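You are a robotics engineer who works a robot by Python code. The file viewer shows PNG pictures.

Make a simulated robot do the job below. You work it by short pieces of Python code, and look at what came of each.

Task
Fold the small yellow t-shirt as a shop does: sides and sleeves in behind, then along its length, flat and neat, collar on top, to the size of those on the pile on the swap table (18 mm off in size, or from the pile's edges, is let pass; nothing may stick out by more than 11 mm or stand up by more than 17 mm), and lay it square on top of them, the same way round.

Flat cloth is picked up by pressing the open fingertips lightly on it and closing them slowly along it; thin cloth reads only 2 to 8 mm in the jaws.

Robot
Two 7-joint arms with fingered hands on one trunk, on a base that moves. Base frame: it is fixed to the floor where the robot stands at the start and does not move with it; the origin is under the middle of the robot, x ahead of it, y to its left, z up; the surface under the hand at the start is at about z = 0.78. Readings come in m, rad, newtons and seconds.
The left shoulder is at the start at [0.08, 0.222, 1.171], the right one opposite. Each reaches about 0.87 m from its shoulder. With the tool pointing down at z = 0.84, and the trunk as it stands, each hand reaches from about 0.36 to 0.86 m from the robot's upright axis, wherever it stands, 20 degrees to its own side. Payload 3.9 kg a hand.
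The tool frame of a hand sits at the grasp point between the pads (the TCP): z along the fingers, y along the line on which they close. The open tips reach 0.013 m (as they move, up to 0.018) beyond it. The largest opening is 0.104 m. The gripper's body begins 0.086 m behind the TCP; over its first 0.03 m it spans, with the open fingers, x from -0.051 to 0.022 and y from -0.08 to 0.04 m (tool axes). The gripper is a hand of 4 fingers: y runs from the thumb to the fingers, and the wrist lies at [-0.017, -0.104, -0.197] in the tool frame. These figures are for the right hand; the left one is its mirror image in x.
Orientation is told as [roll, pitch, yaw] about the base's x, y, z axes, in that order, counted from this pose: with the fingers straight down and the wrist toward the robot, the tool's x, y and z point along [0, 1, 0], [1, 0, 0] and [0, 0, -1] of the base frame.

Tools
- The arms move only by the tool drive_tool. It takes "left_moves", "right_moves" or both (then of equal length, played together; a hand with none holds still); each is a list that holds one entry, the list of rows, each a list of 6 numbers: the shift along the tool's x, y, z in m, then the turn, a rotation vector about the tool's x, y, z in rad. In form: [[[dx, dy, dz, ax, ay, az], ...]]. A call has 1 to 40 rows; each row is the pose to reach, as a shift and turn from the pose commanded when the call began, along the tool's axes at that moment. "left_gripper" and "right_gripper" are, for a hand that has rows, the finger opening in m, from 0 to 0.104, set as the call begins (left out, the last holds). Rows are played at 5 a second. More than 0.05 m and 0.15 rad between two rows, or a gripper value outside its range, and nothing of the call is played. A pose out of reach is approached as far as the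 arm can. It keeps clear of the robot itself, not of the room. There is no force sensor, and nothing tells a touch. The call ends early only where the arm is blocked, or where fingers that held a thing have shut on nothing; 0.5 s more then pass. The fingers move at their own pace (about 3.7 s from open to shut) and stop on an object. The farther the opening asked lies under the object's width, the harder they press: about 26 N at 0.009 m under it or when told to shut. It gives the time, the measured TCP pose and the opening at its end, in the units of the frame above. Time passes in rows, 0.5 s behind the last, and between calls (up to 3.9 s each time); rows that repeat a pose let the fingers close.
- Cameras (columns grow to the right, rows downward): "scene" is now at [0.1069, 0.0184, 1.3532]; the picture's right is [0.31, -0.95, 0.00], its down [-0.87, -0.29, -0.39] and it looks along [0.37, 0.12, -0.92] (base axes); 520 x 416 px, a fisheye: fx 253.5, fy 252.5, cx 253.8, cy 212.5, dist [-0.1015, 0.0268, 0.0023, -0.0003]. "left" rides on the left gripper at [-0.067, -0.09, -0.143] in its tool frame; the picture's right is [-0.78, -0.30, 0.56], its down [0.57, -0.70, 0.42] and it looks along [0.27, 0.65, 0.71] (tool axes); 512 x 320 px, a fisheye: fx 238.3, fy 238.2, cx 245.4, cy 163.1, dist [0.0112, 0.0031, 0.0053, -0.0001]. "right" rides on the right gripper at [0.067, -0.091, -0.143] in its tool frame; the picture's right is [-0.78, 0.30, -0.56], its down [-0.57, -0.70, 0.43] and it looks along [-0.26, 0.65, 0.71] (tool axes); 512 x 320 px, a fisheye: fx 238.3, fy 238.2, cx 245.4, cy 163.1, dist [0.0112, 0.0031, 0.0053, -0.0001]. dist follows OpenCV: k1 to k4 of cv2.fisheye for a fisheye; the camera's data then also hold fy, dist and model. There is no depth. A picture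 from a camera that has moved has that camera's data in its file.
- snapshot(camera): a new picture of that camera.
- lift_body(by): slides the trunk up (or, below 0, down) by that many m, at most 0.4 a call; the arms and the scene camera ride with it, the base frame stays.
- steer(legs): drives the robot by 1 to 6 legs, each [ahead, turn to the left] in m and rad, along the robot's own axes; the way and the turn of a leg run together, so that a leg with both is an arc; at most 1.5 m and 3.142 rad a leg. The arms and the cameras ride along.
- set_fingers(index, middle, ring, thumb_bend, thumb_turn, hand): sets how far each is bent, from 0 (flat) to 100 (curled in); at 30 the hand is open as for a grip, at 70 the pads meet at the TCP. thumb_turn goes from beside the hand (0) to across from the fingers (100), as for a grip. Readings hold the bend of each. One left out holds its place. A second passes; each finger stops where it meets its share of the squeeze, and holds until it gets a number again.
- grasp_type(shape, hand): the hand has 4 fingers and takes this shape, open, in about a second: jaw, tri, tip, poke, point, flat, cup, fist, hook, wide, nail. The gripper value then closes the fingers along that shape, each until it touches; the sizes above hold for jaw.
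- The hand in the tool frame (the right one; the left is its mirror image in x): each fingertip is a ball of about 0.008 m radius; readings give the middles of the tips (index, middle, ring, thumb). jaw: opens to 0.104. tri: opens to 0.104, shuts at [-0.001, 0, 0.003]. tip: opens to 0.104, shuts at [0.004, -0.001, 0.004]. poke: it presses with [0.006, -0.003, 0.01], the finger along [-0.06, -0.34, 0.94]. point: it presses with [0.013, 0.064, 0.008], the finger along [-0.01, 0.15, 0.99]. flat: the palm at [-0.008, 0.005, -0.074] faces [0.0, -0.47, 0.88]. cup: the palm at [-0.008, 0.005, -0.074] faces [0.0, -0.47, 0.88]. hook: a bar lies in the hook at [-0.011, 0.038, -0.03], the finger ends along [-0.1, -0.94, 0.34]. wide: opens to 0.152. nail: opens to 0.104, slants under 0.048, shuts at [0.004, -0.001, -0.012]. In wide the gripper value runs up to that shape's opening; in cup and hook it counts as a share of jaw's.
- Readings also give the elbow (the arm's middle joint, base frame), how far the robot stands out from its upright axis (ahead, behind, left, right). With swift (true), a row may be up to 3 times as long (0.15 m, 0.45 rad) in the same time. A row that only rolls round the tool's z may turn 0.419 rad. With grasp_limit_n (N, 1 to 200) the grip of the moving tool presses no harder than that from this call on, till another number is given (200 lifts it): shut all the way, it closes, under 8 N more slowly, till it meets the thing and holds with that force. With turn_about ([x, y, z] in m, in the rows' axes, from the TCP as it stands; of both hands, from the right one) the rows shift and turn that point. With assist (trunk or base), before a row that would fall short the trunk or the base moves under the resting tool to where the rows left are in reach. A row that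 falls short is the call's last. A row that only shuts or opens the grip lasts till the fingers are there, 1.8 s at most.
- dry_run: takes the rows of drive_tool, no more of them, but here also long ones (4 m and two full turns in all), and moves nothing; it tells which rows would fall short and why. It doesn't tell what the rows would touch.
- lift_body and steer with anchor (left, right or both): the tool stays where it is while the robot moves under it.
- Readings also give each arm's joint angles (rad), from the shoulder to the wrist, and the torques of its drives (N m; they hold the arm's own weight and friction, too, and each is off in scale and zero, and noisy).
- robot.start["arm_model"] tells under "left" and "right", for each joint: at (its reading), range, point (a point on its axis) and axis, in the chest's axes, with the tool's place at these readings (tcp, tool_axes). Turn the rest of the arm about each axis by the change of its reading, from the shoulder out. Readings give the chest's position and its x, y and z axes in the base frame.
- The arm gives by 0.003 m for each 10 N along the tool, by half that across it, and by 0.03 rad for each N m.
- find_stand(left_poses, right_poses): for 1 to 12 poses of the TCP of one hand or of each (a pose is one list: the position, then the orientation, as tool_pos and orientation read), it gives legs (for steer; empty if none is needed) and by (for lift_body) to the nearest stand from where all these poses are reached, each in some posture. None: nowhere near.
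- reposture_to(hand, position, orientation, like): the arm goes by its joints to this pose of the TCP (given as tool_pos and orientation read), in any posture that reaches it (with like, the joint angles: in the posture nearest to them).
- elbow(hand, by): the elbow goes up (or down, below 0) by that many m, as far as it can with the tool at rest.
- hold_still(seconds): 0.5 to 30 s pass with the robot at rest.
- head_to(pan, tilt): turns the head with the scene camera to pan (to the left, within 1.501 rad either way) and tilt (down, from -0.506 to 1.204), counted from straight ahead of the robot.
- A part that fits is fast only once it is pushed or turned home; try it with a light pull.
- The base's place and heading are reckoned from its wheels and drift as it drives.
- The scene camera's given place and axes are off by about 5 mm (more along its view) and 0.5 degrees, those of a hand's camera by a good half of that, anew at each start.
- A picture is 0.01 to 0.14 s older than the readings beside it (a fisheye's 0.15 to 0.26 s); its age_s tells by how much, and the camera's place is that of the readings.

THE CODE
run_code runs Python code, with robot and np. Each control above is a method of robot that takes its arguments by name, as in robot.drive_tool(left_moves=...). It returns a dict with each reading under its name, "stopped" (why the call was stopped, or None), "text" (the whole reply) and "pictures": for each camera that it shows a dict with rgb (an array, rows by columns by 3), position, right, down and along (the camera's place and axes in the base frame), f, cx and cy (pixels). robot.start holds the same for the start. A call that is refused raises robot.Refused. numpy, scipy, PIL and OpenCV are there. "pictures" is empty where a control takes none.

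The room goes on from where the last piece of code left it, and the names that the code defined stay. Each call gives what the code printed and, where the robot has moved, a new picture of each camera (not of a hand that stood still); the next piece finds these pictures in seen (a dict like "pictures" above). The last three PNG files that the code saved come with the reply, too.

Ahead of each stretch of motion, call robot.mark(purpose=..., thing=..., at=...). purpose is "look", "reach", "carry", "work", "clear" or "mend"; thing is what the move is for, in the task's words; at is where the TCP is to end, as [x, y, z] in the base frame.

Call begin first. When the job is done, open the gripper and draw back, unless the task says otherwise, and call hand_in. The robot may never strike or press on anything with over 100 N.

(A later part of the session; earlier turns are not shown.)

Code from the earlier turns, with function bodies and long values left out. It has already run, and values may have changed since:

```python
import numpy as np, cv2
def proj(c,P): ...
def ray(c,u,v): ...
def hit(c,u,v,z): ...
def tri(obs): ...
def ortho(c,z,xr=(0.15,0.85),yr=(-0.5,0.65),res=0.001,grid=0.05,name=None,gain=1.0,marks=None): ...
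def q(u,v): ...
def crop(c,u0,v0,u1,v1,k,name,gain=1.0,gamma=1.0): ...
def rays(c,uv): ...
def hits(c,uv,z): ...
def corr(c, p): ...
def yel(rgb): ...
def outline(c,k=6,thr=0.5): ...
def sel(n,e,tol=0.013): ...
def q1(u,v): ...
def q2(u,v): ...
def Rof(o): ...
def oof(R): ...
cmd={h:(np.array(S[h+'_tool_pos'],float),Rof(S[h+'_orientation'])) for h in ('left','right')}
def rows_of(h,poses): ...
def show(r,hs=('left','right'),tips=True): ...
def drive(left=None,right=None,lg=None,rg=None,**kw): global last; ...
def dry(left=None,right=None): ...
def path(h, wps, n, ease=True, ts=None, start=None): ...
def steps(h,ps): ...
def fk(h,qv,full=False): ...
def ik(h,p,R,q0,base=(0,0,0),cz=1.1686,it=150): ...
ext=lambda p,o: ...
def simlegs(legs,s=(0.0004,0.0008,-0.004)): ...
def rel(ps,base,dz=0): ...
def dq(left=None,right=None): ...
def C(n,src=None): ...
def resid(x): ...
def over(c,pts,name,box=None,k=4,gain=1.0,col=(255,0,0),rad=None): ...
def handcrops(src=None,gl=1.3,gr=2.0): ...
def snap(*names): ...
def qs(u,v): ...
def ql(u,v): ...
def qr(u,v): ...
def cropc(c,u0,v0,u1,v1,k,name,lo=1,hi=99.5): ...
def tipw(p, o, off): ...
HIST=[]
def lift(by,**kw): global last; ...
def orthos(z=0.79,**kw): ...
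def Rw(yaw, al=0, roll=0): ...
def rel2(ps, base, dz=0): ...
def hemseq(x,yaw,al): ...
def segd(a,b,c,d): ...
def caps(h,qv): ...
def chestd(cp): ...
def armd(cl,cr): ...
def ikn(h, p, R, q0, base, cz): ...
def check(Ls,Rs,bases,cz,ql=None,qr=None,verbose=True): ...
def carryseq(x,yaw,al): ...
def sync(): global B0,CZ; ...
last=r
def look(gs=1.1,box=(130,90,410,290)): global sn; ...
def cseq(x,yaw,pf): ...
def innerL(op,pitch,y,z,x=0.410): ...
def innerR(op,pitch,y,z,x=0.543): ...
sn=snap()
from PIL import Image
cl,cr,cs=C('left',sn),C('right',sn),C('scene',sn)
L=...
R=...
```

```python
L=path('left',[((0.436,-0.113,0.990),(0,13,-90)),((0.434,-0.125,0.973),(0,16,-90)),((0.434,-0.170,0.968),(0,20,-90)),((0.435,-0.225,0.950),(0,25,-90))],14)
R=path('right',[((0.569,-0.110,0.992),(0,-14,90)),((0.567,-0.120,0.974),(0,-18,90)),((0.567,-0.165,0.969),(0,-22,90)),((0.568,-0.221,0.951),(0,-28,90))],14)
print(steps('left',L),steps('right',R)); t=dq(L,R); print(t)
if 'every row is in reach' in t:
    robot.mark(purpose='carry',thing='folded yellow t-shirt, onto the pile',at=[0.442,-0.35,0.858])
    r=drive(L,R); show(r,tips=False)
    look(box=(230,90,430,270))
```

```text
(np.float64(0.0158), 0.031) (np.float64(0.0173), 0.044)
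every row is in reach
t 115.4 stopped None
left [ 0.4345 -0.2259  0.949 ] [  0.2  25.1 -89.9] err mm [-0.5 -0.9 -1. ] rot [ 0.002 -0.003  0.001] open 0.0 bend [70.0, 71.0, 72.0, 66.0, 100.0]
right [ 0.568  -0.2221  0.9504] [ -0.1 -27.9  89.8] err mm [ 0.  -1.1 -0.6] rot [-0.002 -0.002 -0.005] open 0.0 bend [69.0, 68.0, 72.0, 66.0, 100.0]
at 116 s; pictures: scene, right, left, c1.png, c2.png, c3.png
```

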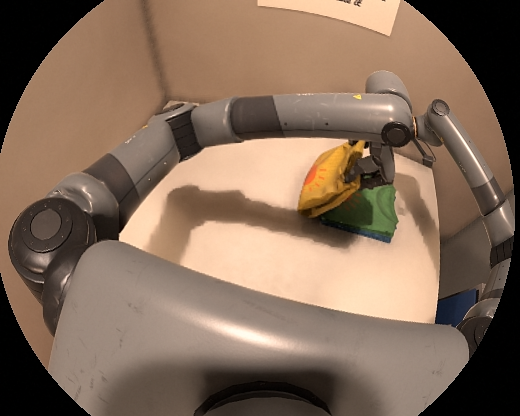

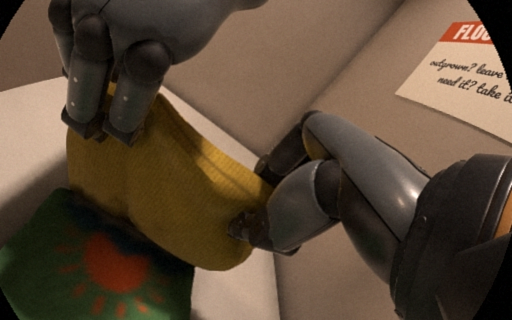

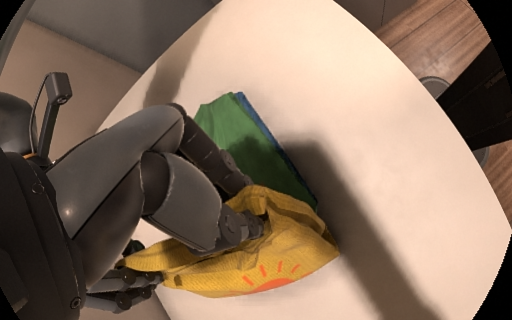

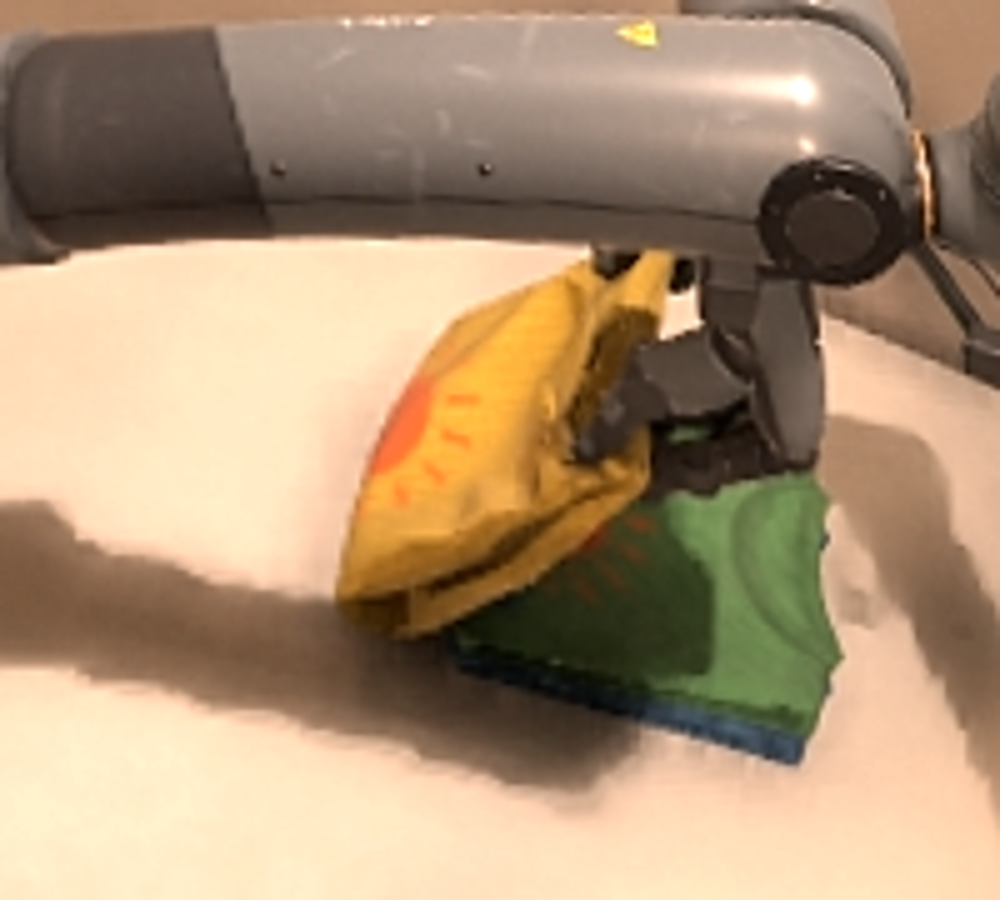

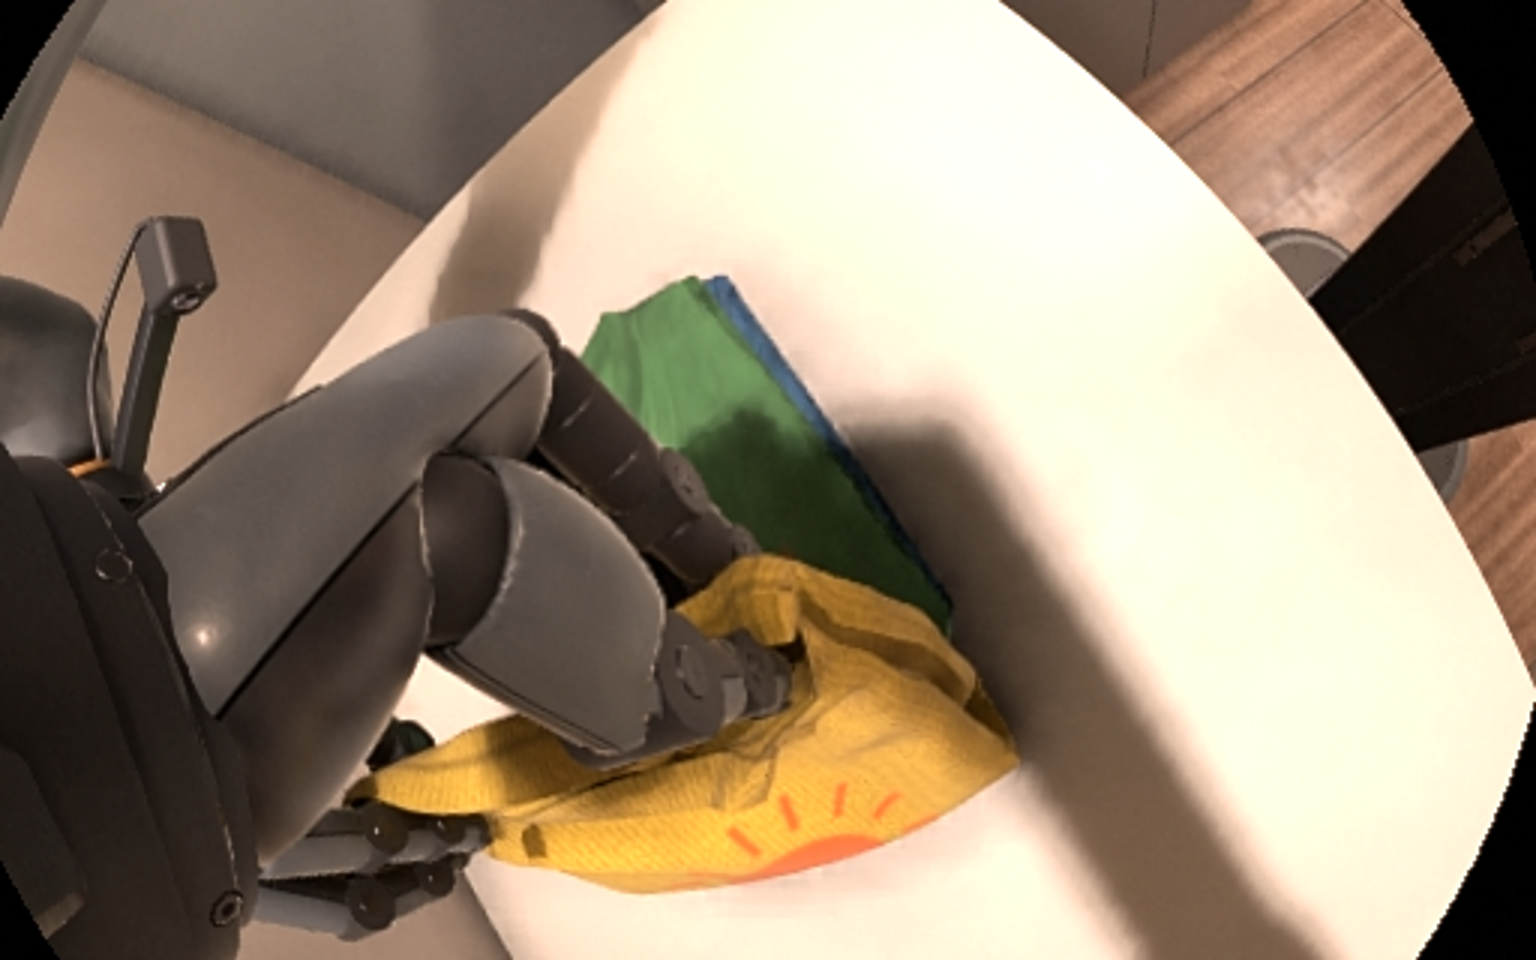

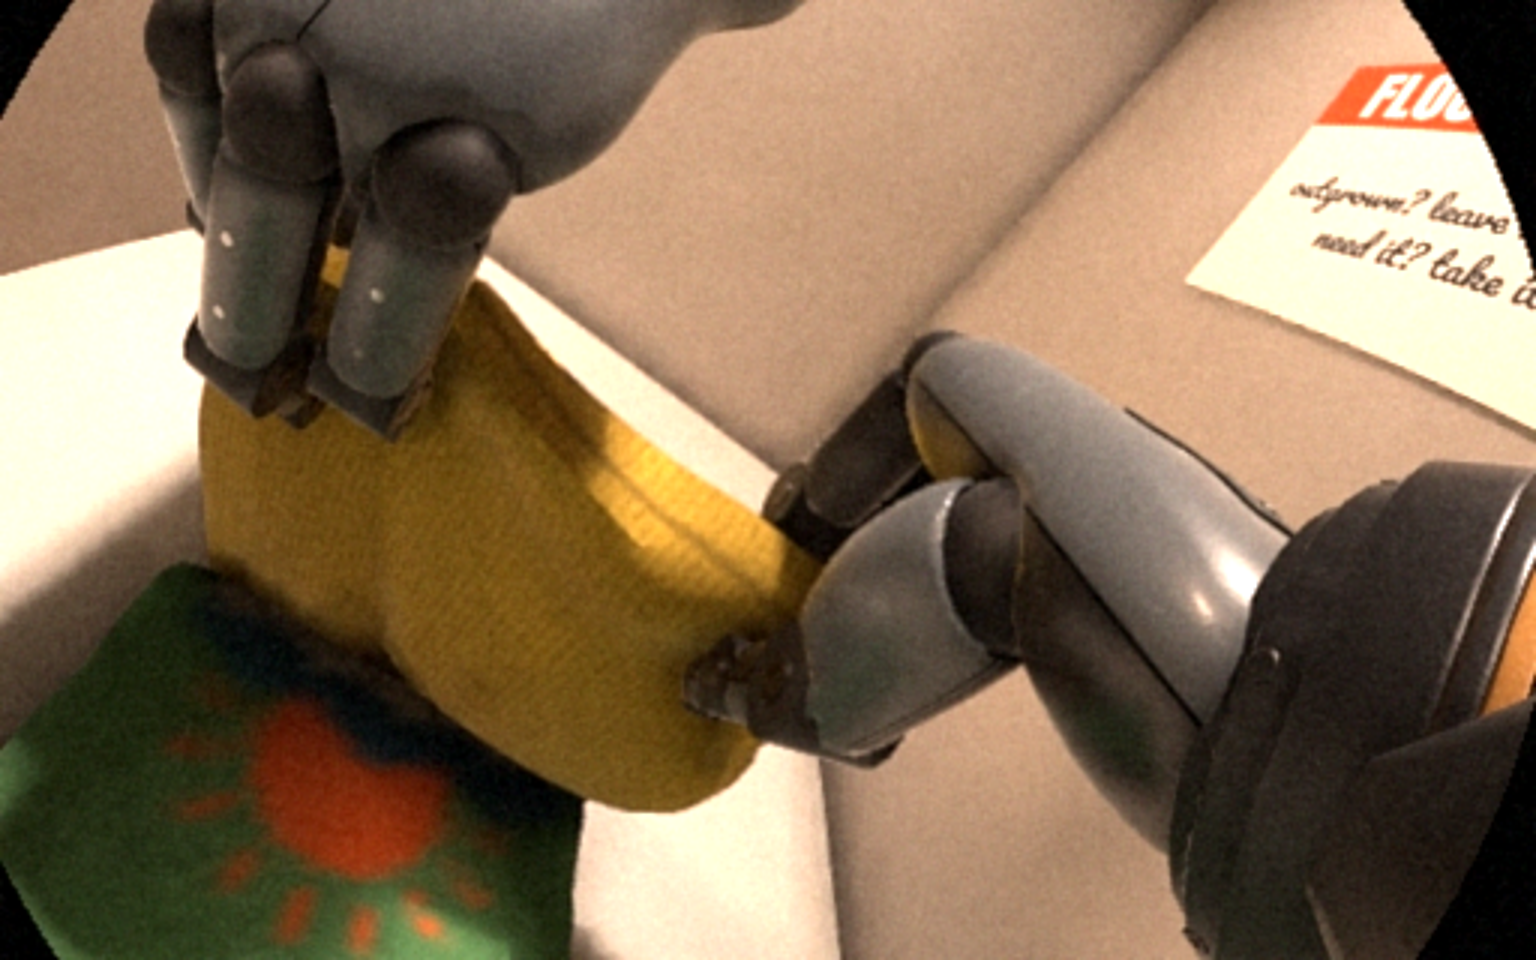

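```python
cl,cr,cs=C('left',sn),C('right',sn),C('scene',sn)
print('near edge at pile',[hit(cr,210/3,560/3,z).round(3) for z in (0.82,0.84)])
print('pile near corner',hit(cr,175/3,566/3,0.815).round(3))
print('far bulge',[hit(cr,680/3,808/3,z).round(3) for z in (0.83,0.86,0.89)])
print('far edge',[hit(cr,750/3,755/3,z).round(3) for z in (0.86,0.89,0.92)])
print('pile far edge',hit(cr,585/3,805/3,0.815).round(3),hit(cr,572/3,955/3,0.815).round(3))
print('near fold corner',tri([(cl,1018/3,765/3),(cs,230+337/5,90+603/5)]))
print('near fold corner low',[hit(cs,230+400/5,90+638/5,z).round(3) for z in (0.78,0.79,0.80)])
print('pile near scene',hit(cs,230+452/5,90+635/5,0.815).round(3))
print('far side',tri([(cl,640/3,892/3),(cs,230+450/5,90+322/5)]))
```

```text
near edge at pile [array([ 0.419, -0.183,  0.82 ]), array([ 0.426, -0.2  ,  0.84 ])]
pile near corner [ 0.409 -0.192  0.815]
far bulge [array([ 0.634, -0.168,  0.83 ]), array([ 0.614, -0.198,  0.86 ]), array([ 0.594, -0.227,  0.89 ])]
far edge [array([ 0.648, -0.149,  0.86 ]), array([ 0.622, -0.187,  0.89 ]), array([ 0.597, -0.225,  0.92 ])]
pile far edge [ 0.597 -0.178  0.815] [ 0.603 -0.247  0.815]
near fold corner (array([ 0.4154043 , -0.12908061,  0.81039814]), [array([ 0.2, -0.5]), array([-0.1, -0.3])])
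near fold corner low [array([ 0.422, -0.168,  0.78 ]), array([ 0.416, -0.167,  0.79 ]), array([ 0.411, -0.166,  0.8  ])]
pile near scene [ 0.412 -0.189  0.815]
far side (array([ 0.61028602, -0.15646835,  0.81887906]), [array([-0.3,  0.6]), array([0.1, 0.3])])
at 116 s; pictures: none, as the robot has not moved
```

```python
L=path('left',[((0.436,-0.285,0.915),(0,30,-90)),((0.440,-0.340,0.863),(0,34,-90))],11)
R=path('right',[((0.568,-0.272,0.918),(0,-34,90)),((0.572,-0.325,0.867),(0,-38,90))],11)
print(steps('left',L),steps('right',R)); t=dq(L,R); print(t)
if 'every row is in reach' in t:
    r=drive(L,R); show(r,tips=False)
    look(box=(260,100,440,270))
```

```text
(np.float64(0.0178), 0.02) (np.float64(0.0165), 0.024)
every row is in reach
t 118.6 stopped None
left [ 0.4394 -0.3399  0.8623] [ -0.2  34.  -89.9] err mm [-0.6  0.1 -0.7] rot [-0.     0.002  0.003] open 0.0 bend [70.0, 71.0, 72.0, 66.0, 100.0]
right [ 0.5722 -0.3254  0.8664] [ -0.1 -37.9  90.1] err mm [ 0.2 -0.4 -0.6] rot [-0.001 -0.002  0.001] open 0.0 bend [69.0, 68.0, 72.0, 66.0, 100.0]
at 119 s; pictures: scene, right, left, c1.png, c2.png, c3.png
```

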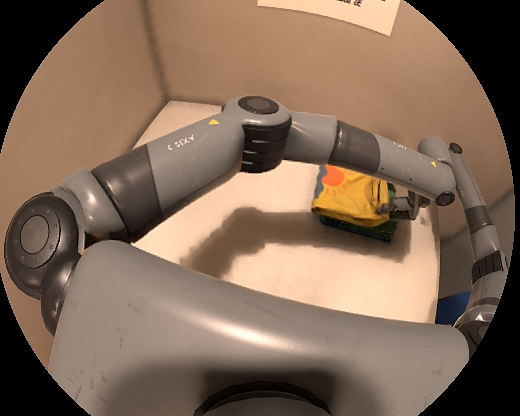

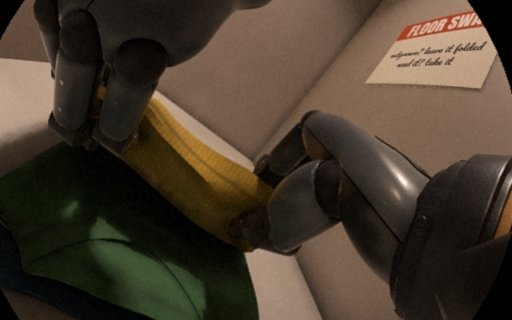

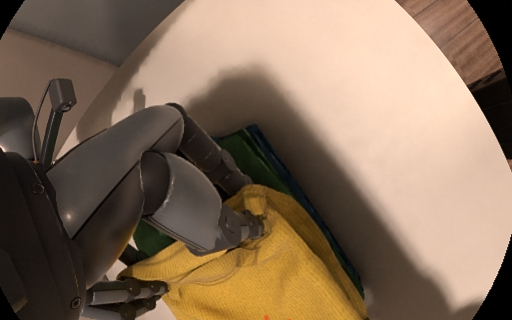

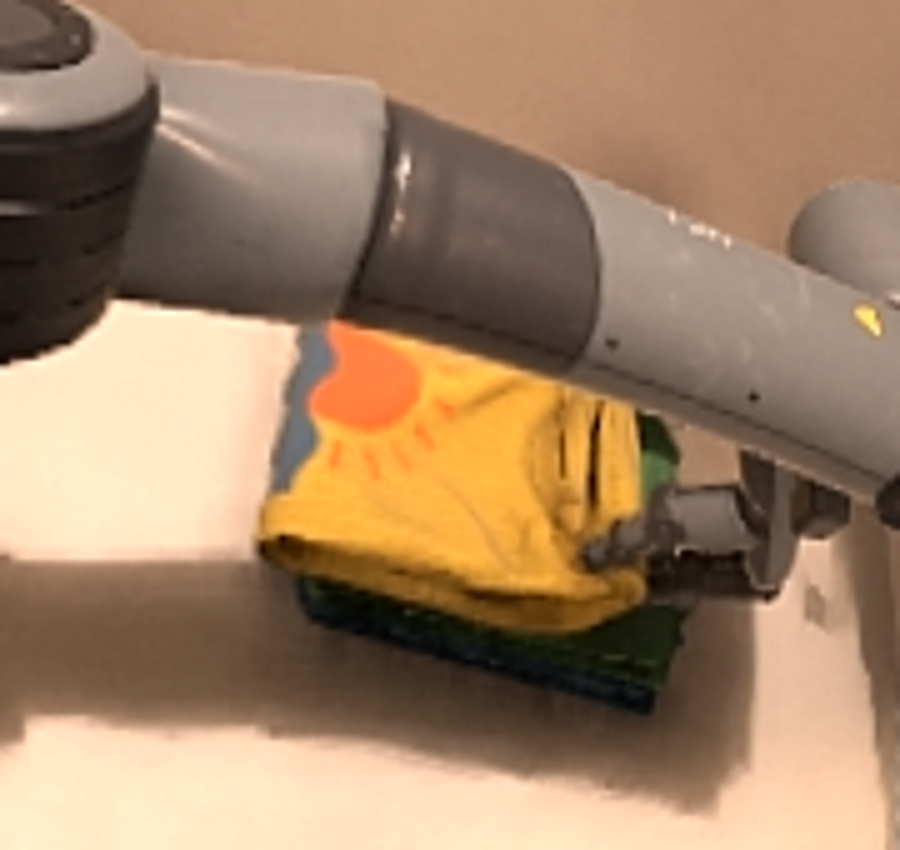

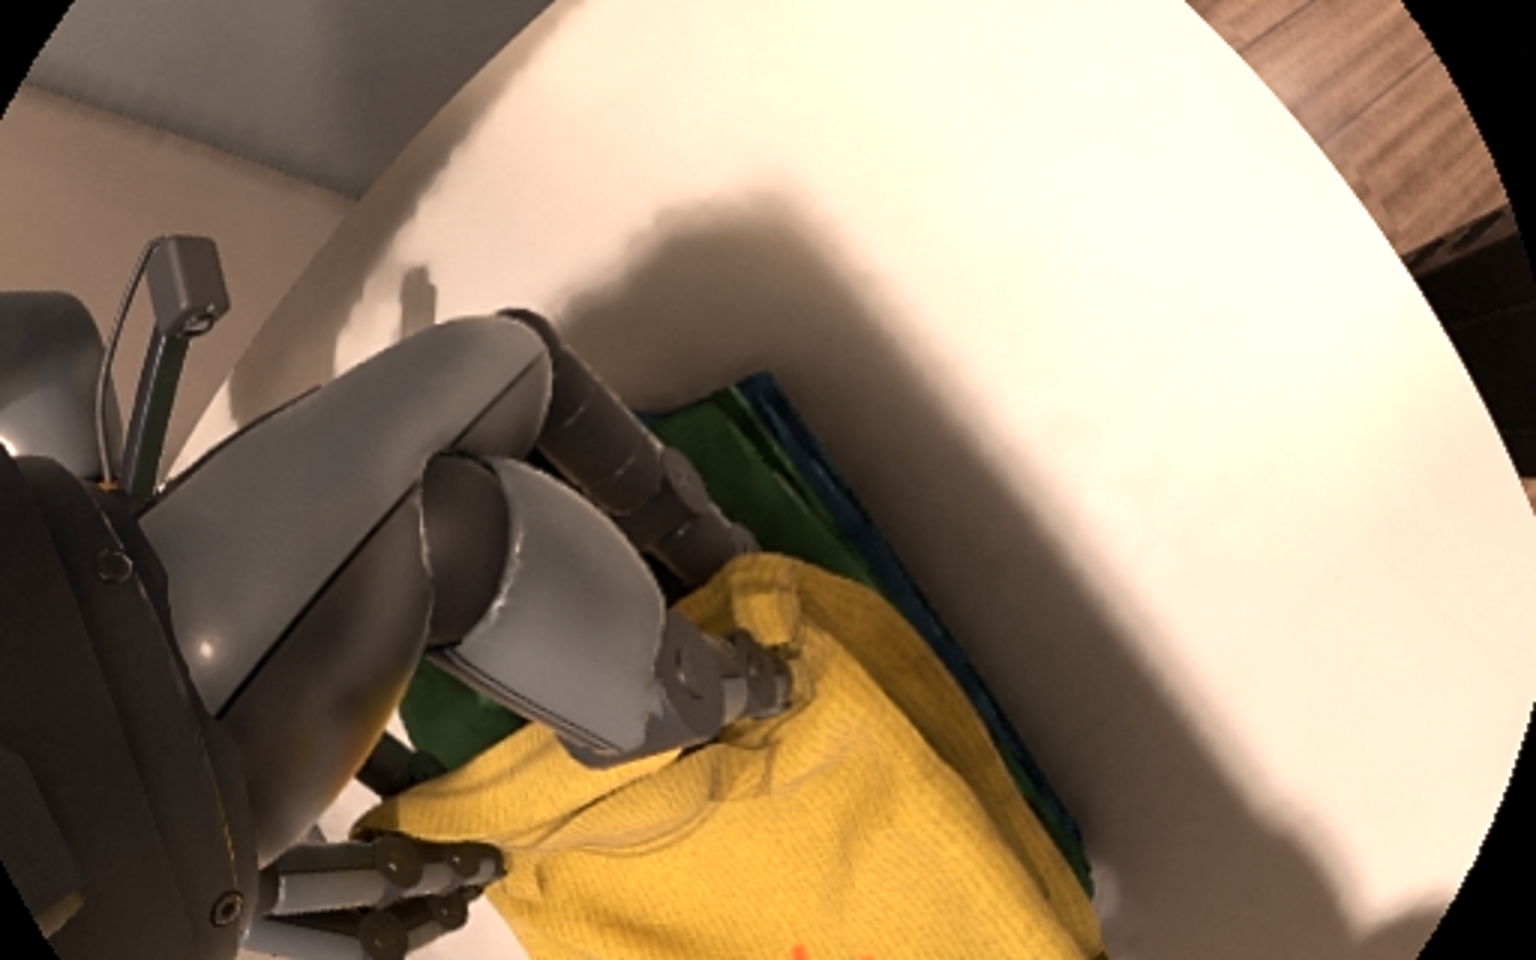

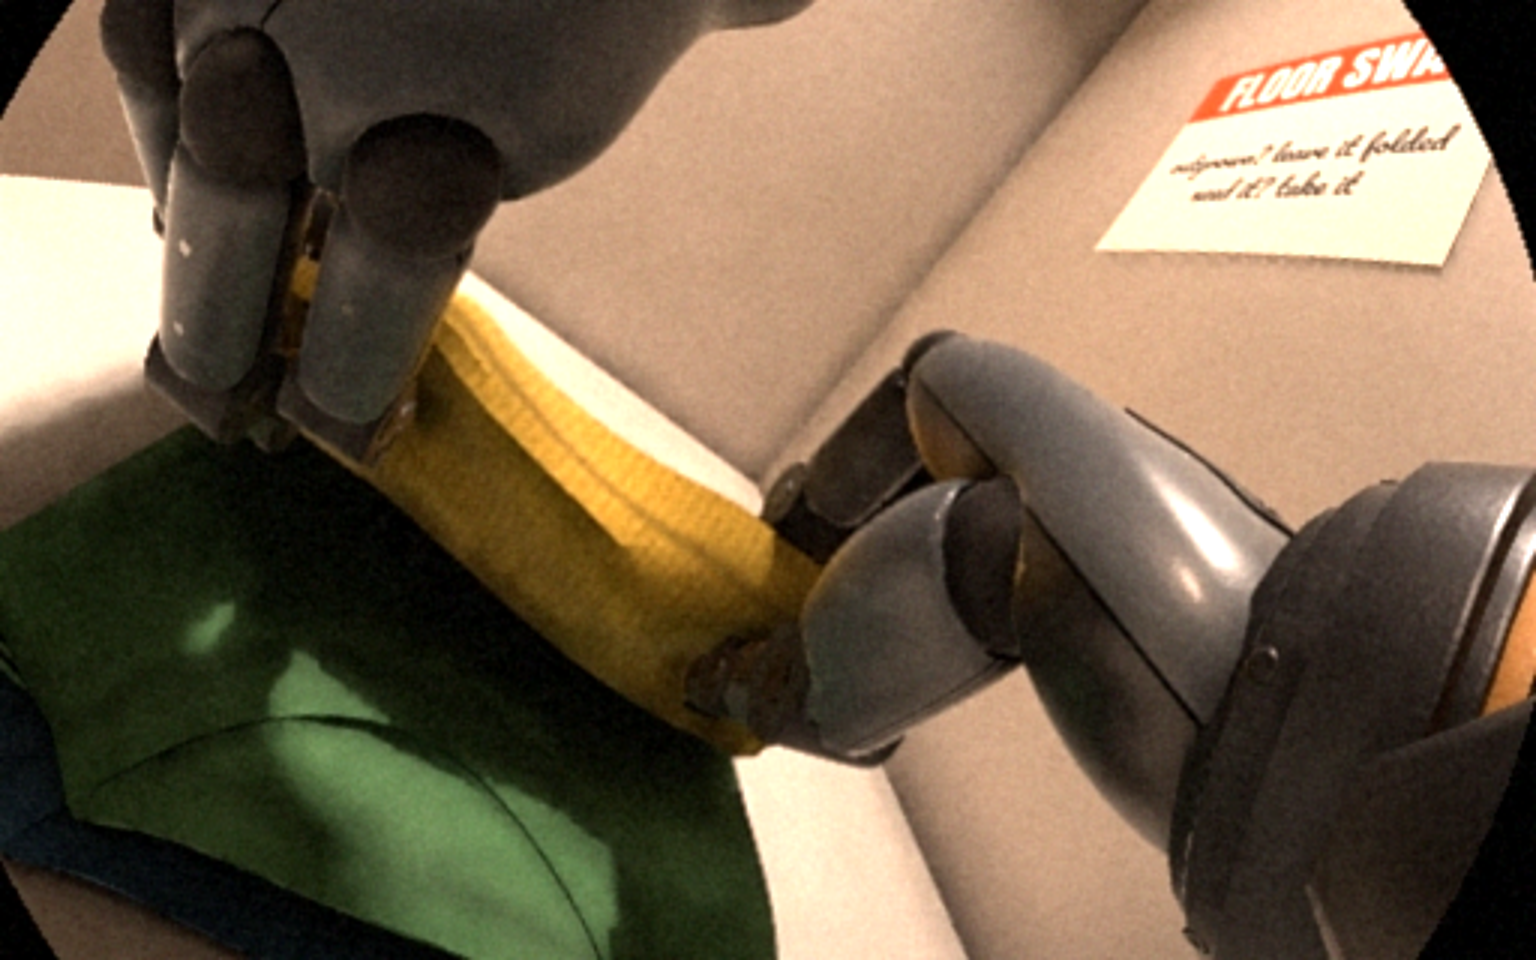

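```python
cl,cr,cs=C('left',sn),C('right',sn),C('scene',sn)
kw=dict(xr=(0.36,0.66),yr=(-0.46,-0.10),res=0.0003,grid=0.02)
ortho(cs,0.835,name='o_s.png',**kw)
ortho(C('scene',HIST[-3]) if False else cl,0.825,name='o_l.png',**kw)
cropc(sn['scene'],300,155,410,250,10,'a1.png')
```

```text
at 119 s; pictures: o_s.png, o_l.png, a1.png
```

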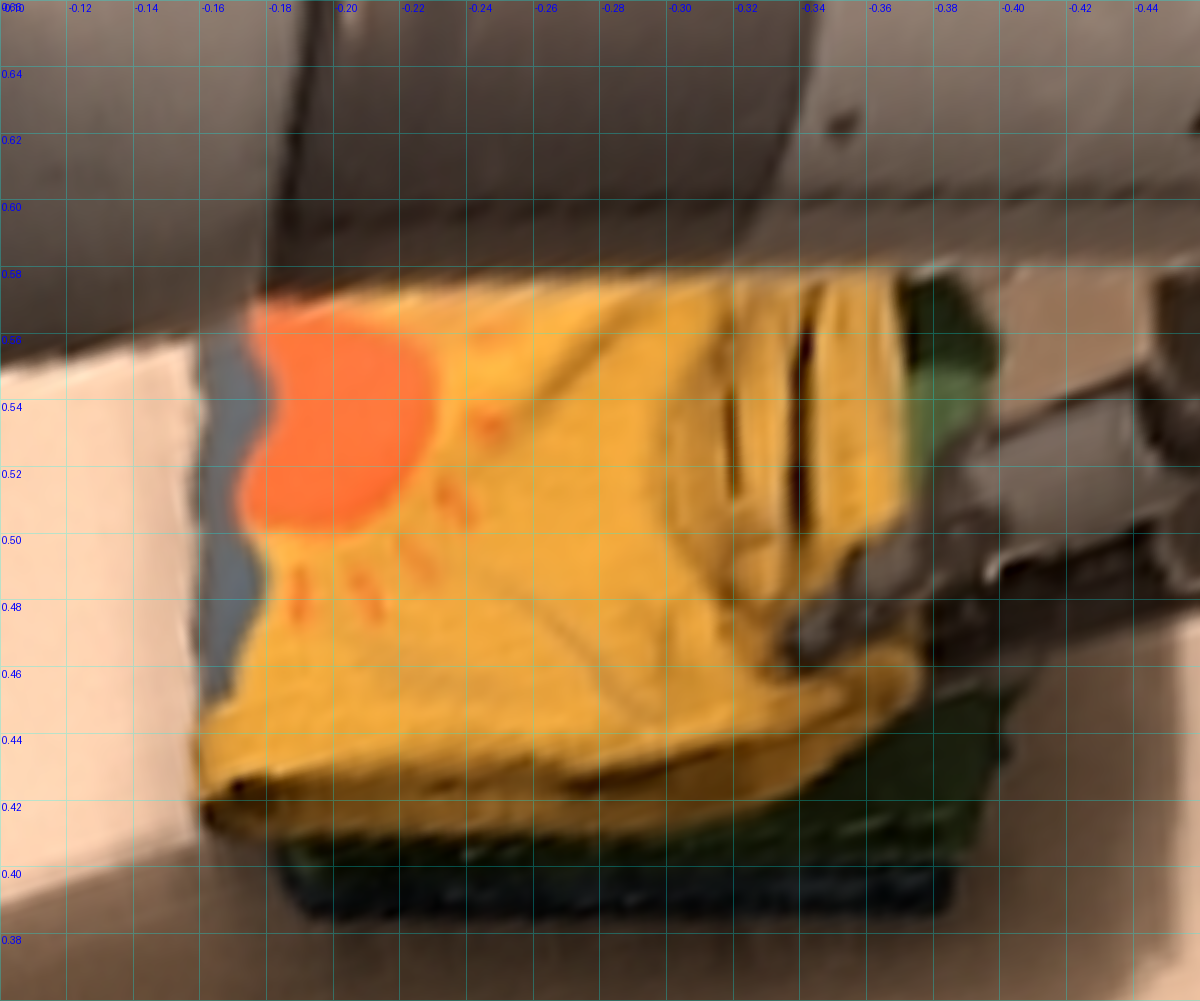

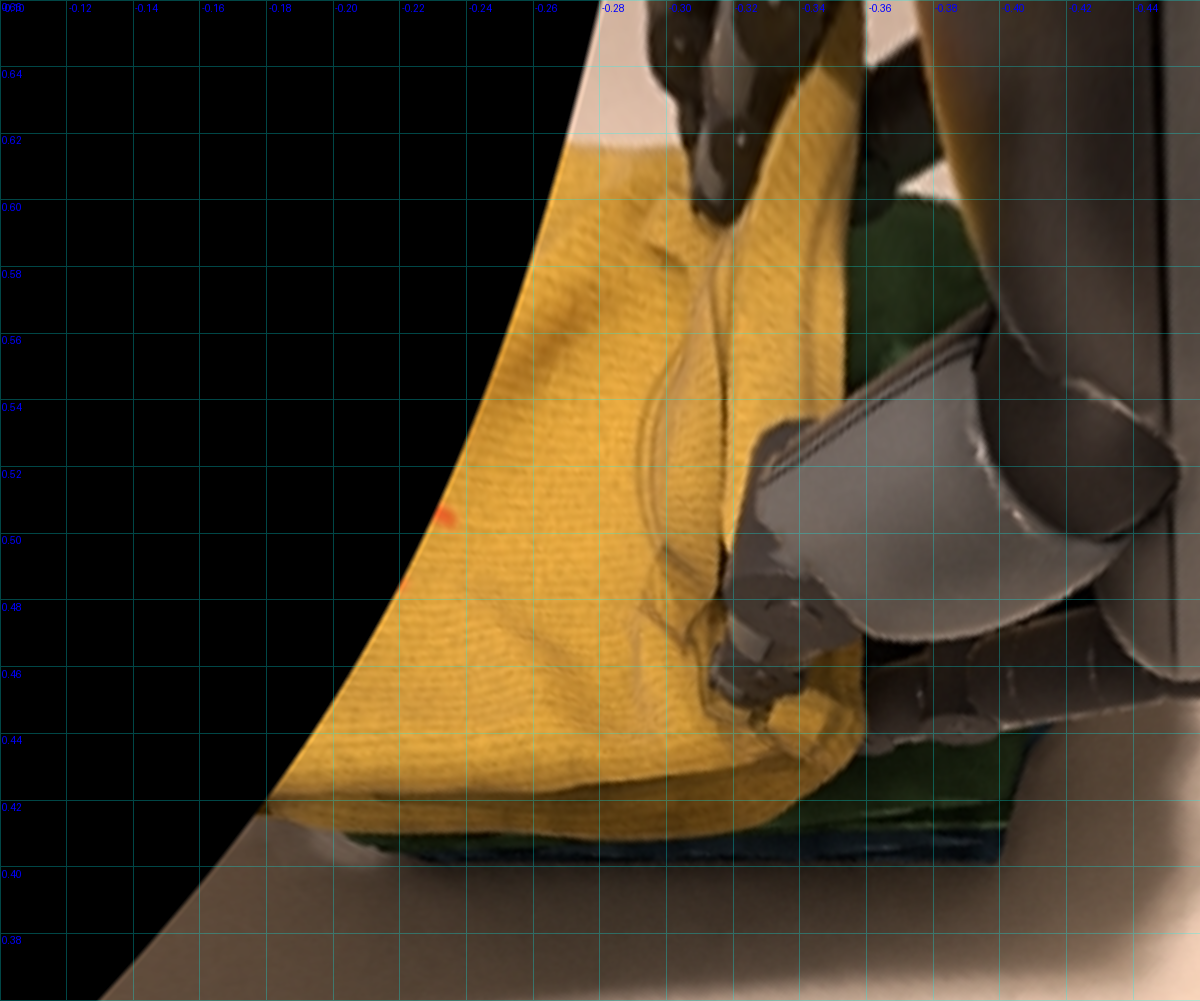

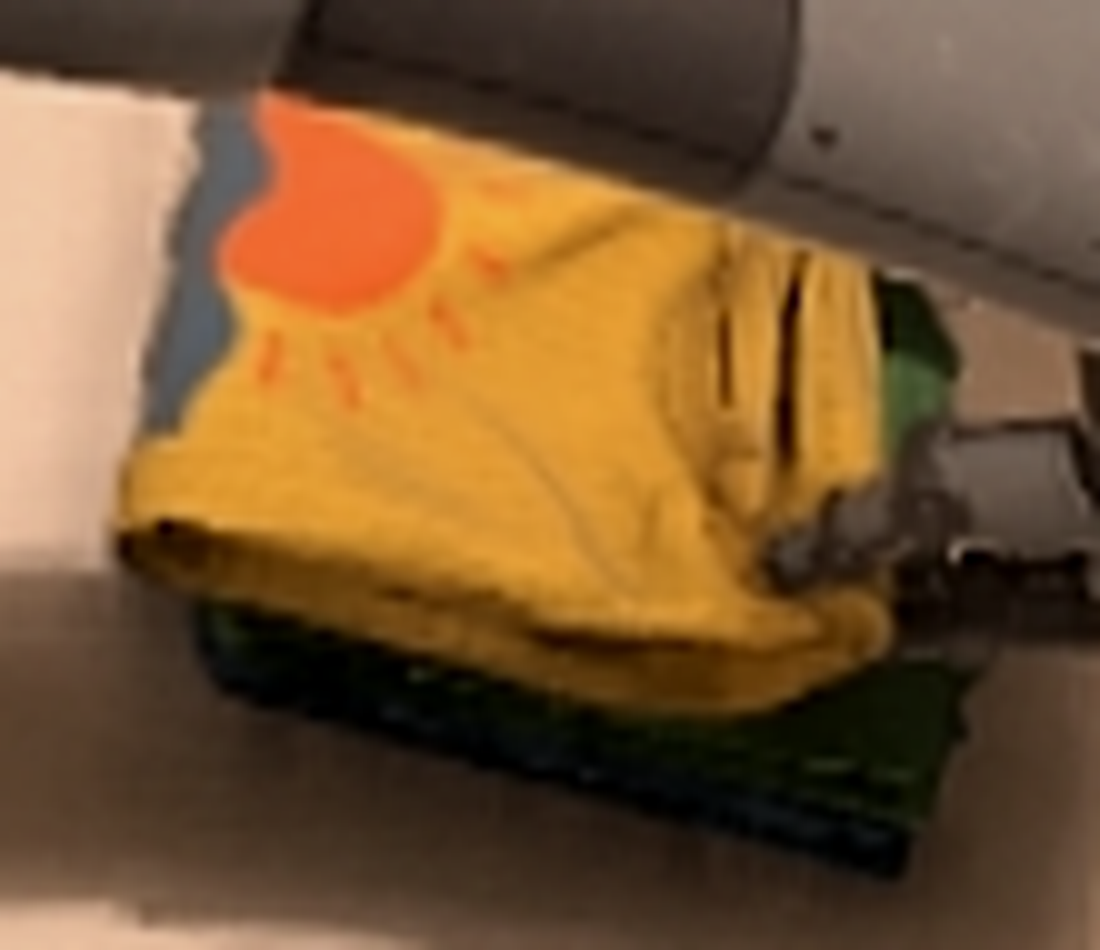

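```python
print(len(HIST))
kw=dict(xr=(0.36,0.66),yr=(-0.46,-0.10),res=0.0003,grid=0.02)
ortho(C('scene',HIST[-3]),0.818,name='o_p.png',**kw)
ortho(C('scene',HIST[-4]),0.818,name='o_p2.png',**kw)
```

```text
26
at 119 s; pictures: o_p.png, o_p2.png
```

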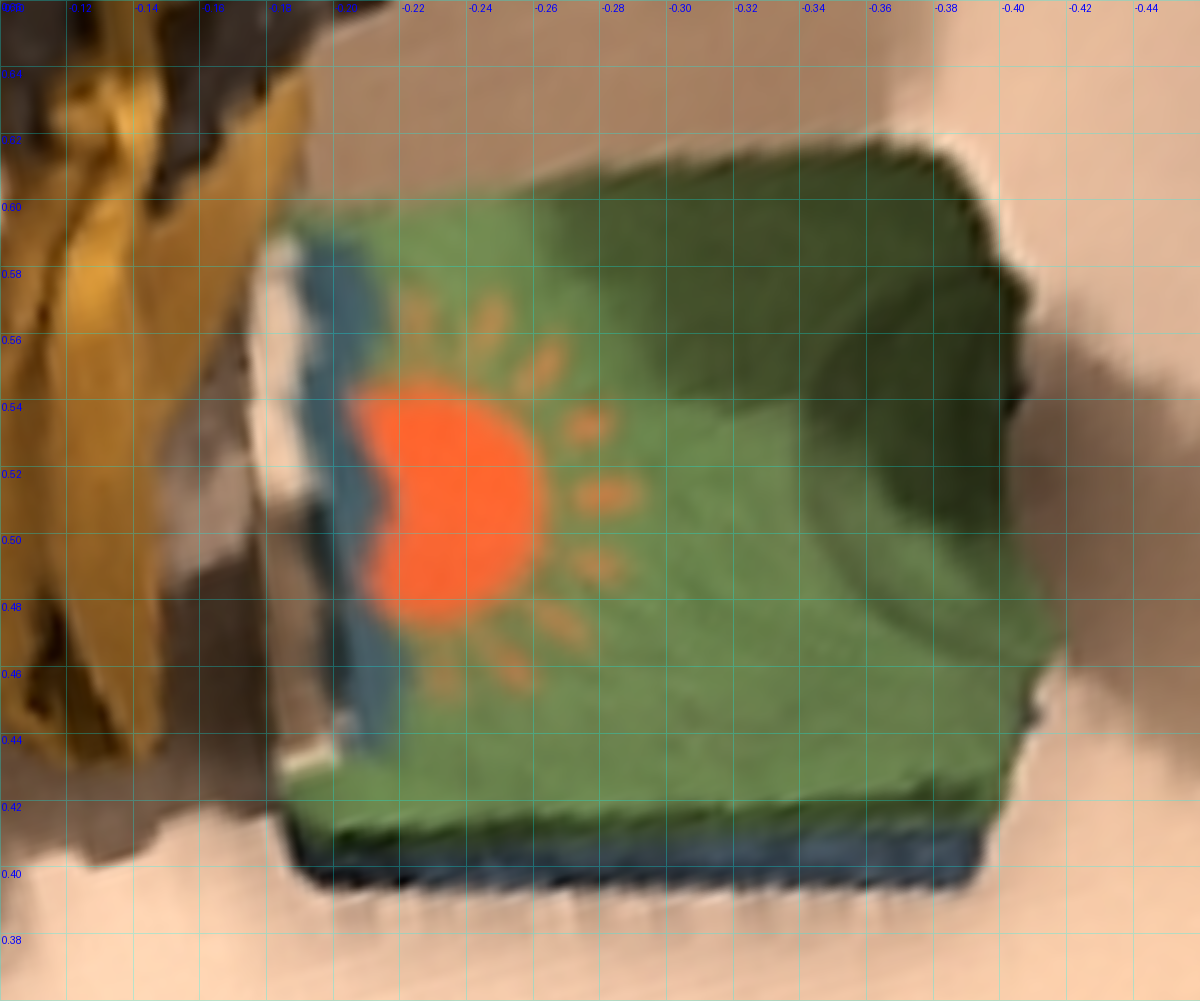

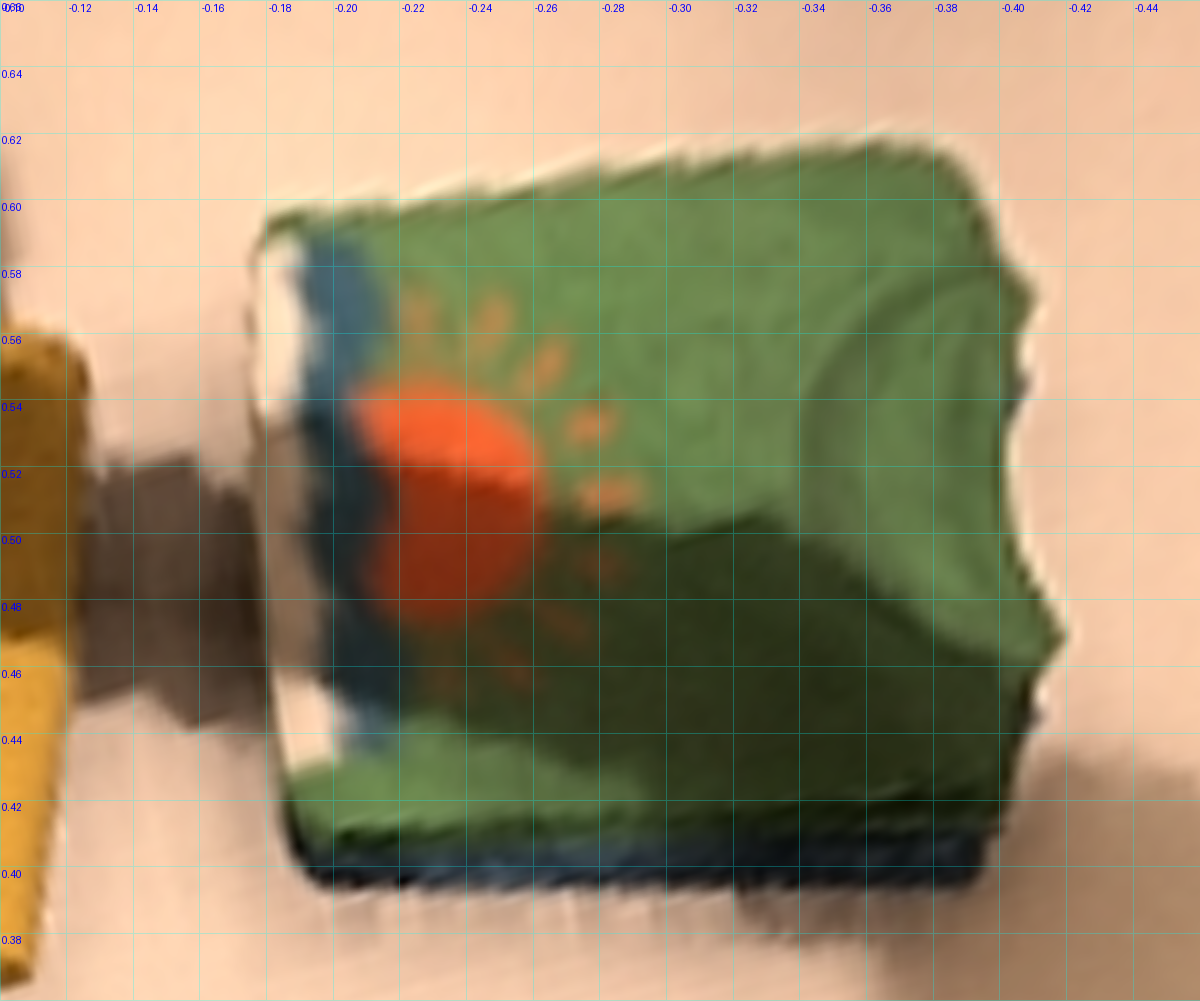

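```python
print(cl['position'],cr['position'],cs['position'])
def yz(a,b):
    # a,b: (camera, y, z) points on rays; intersect in y-z
    (c1,y1,z1),(c2,y2,z2)=a,b
    p1=c1['position'][1:];d1=np.array([y1,z1])-p1;p2=c2['position'][1:];d2=np.array([y2,z2])-p2
    t=np.linalg.solve(np.c_[d1,-d2],p2-p1); return (p1+t[0]*d1).round(4)
print('ray mark',yz((cs,-0.234,0.835),(cl,-0.233,0.825)))
print('rib outer',yz((cs,-0.297,0.835),(cl,-0.292,0.825)))
print('neck back',yz((cs,-0.338,0.835),(cl,-0.317,0.825)))
print('hem edge',yz((cs,-0.371,0.835),(cl,-0.354,0.825)))
cropc(sn['left'],100,170,340,320,6,'a2.png')
cropc(sn['right'],40,60,300,270,5,'a3.png')
cropc(HIST[-2]['left'],100,170,350,320,6,'a1.png')
```

```text
[ 0.37387464 -0.34562506  1.02811491] [ 0.50362234 -0.48682529  0.92343048] [ 0.10897184 -0.10732834  1.35978682]
ray mark [-0.2354  0.8293]
rib outer [-0.2956  0.8388]
neck back [-0.3232  0.8687]
hem edge [-0.352   0.8728]
at 119 s; pictures: a2.png, a3.png, a1.png
```

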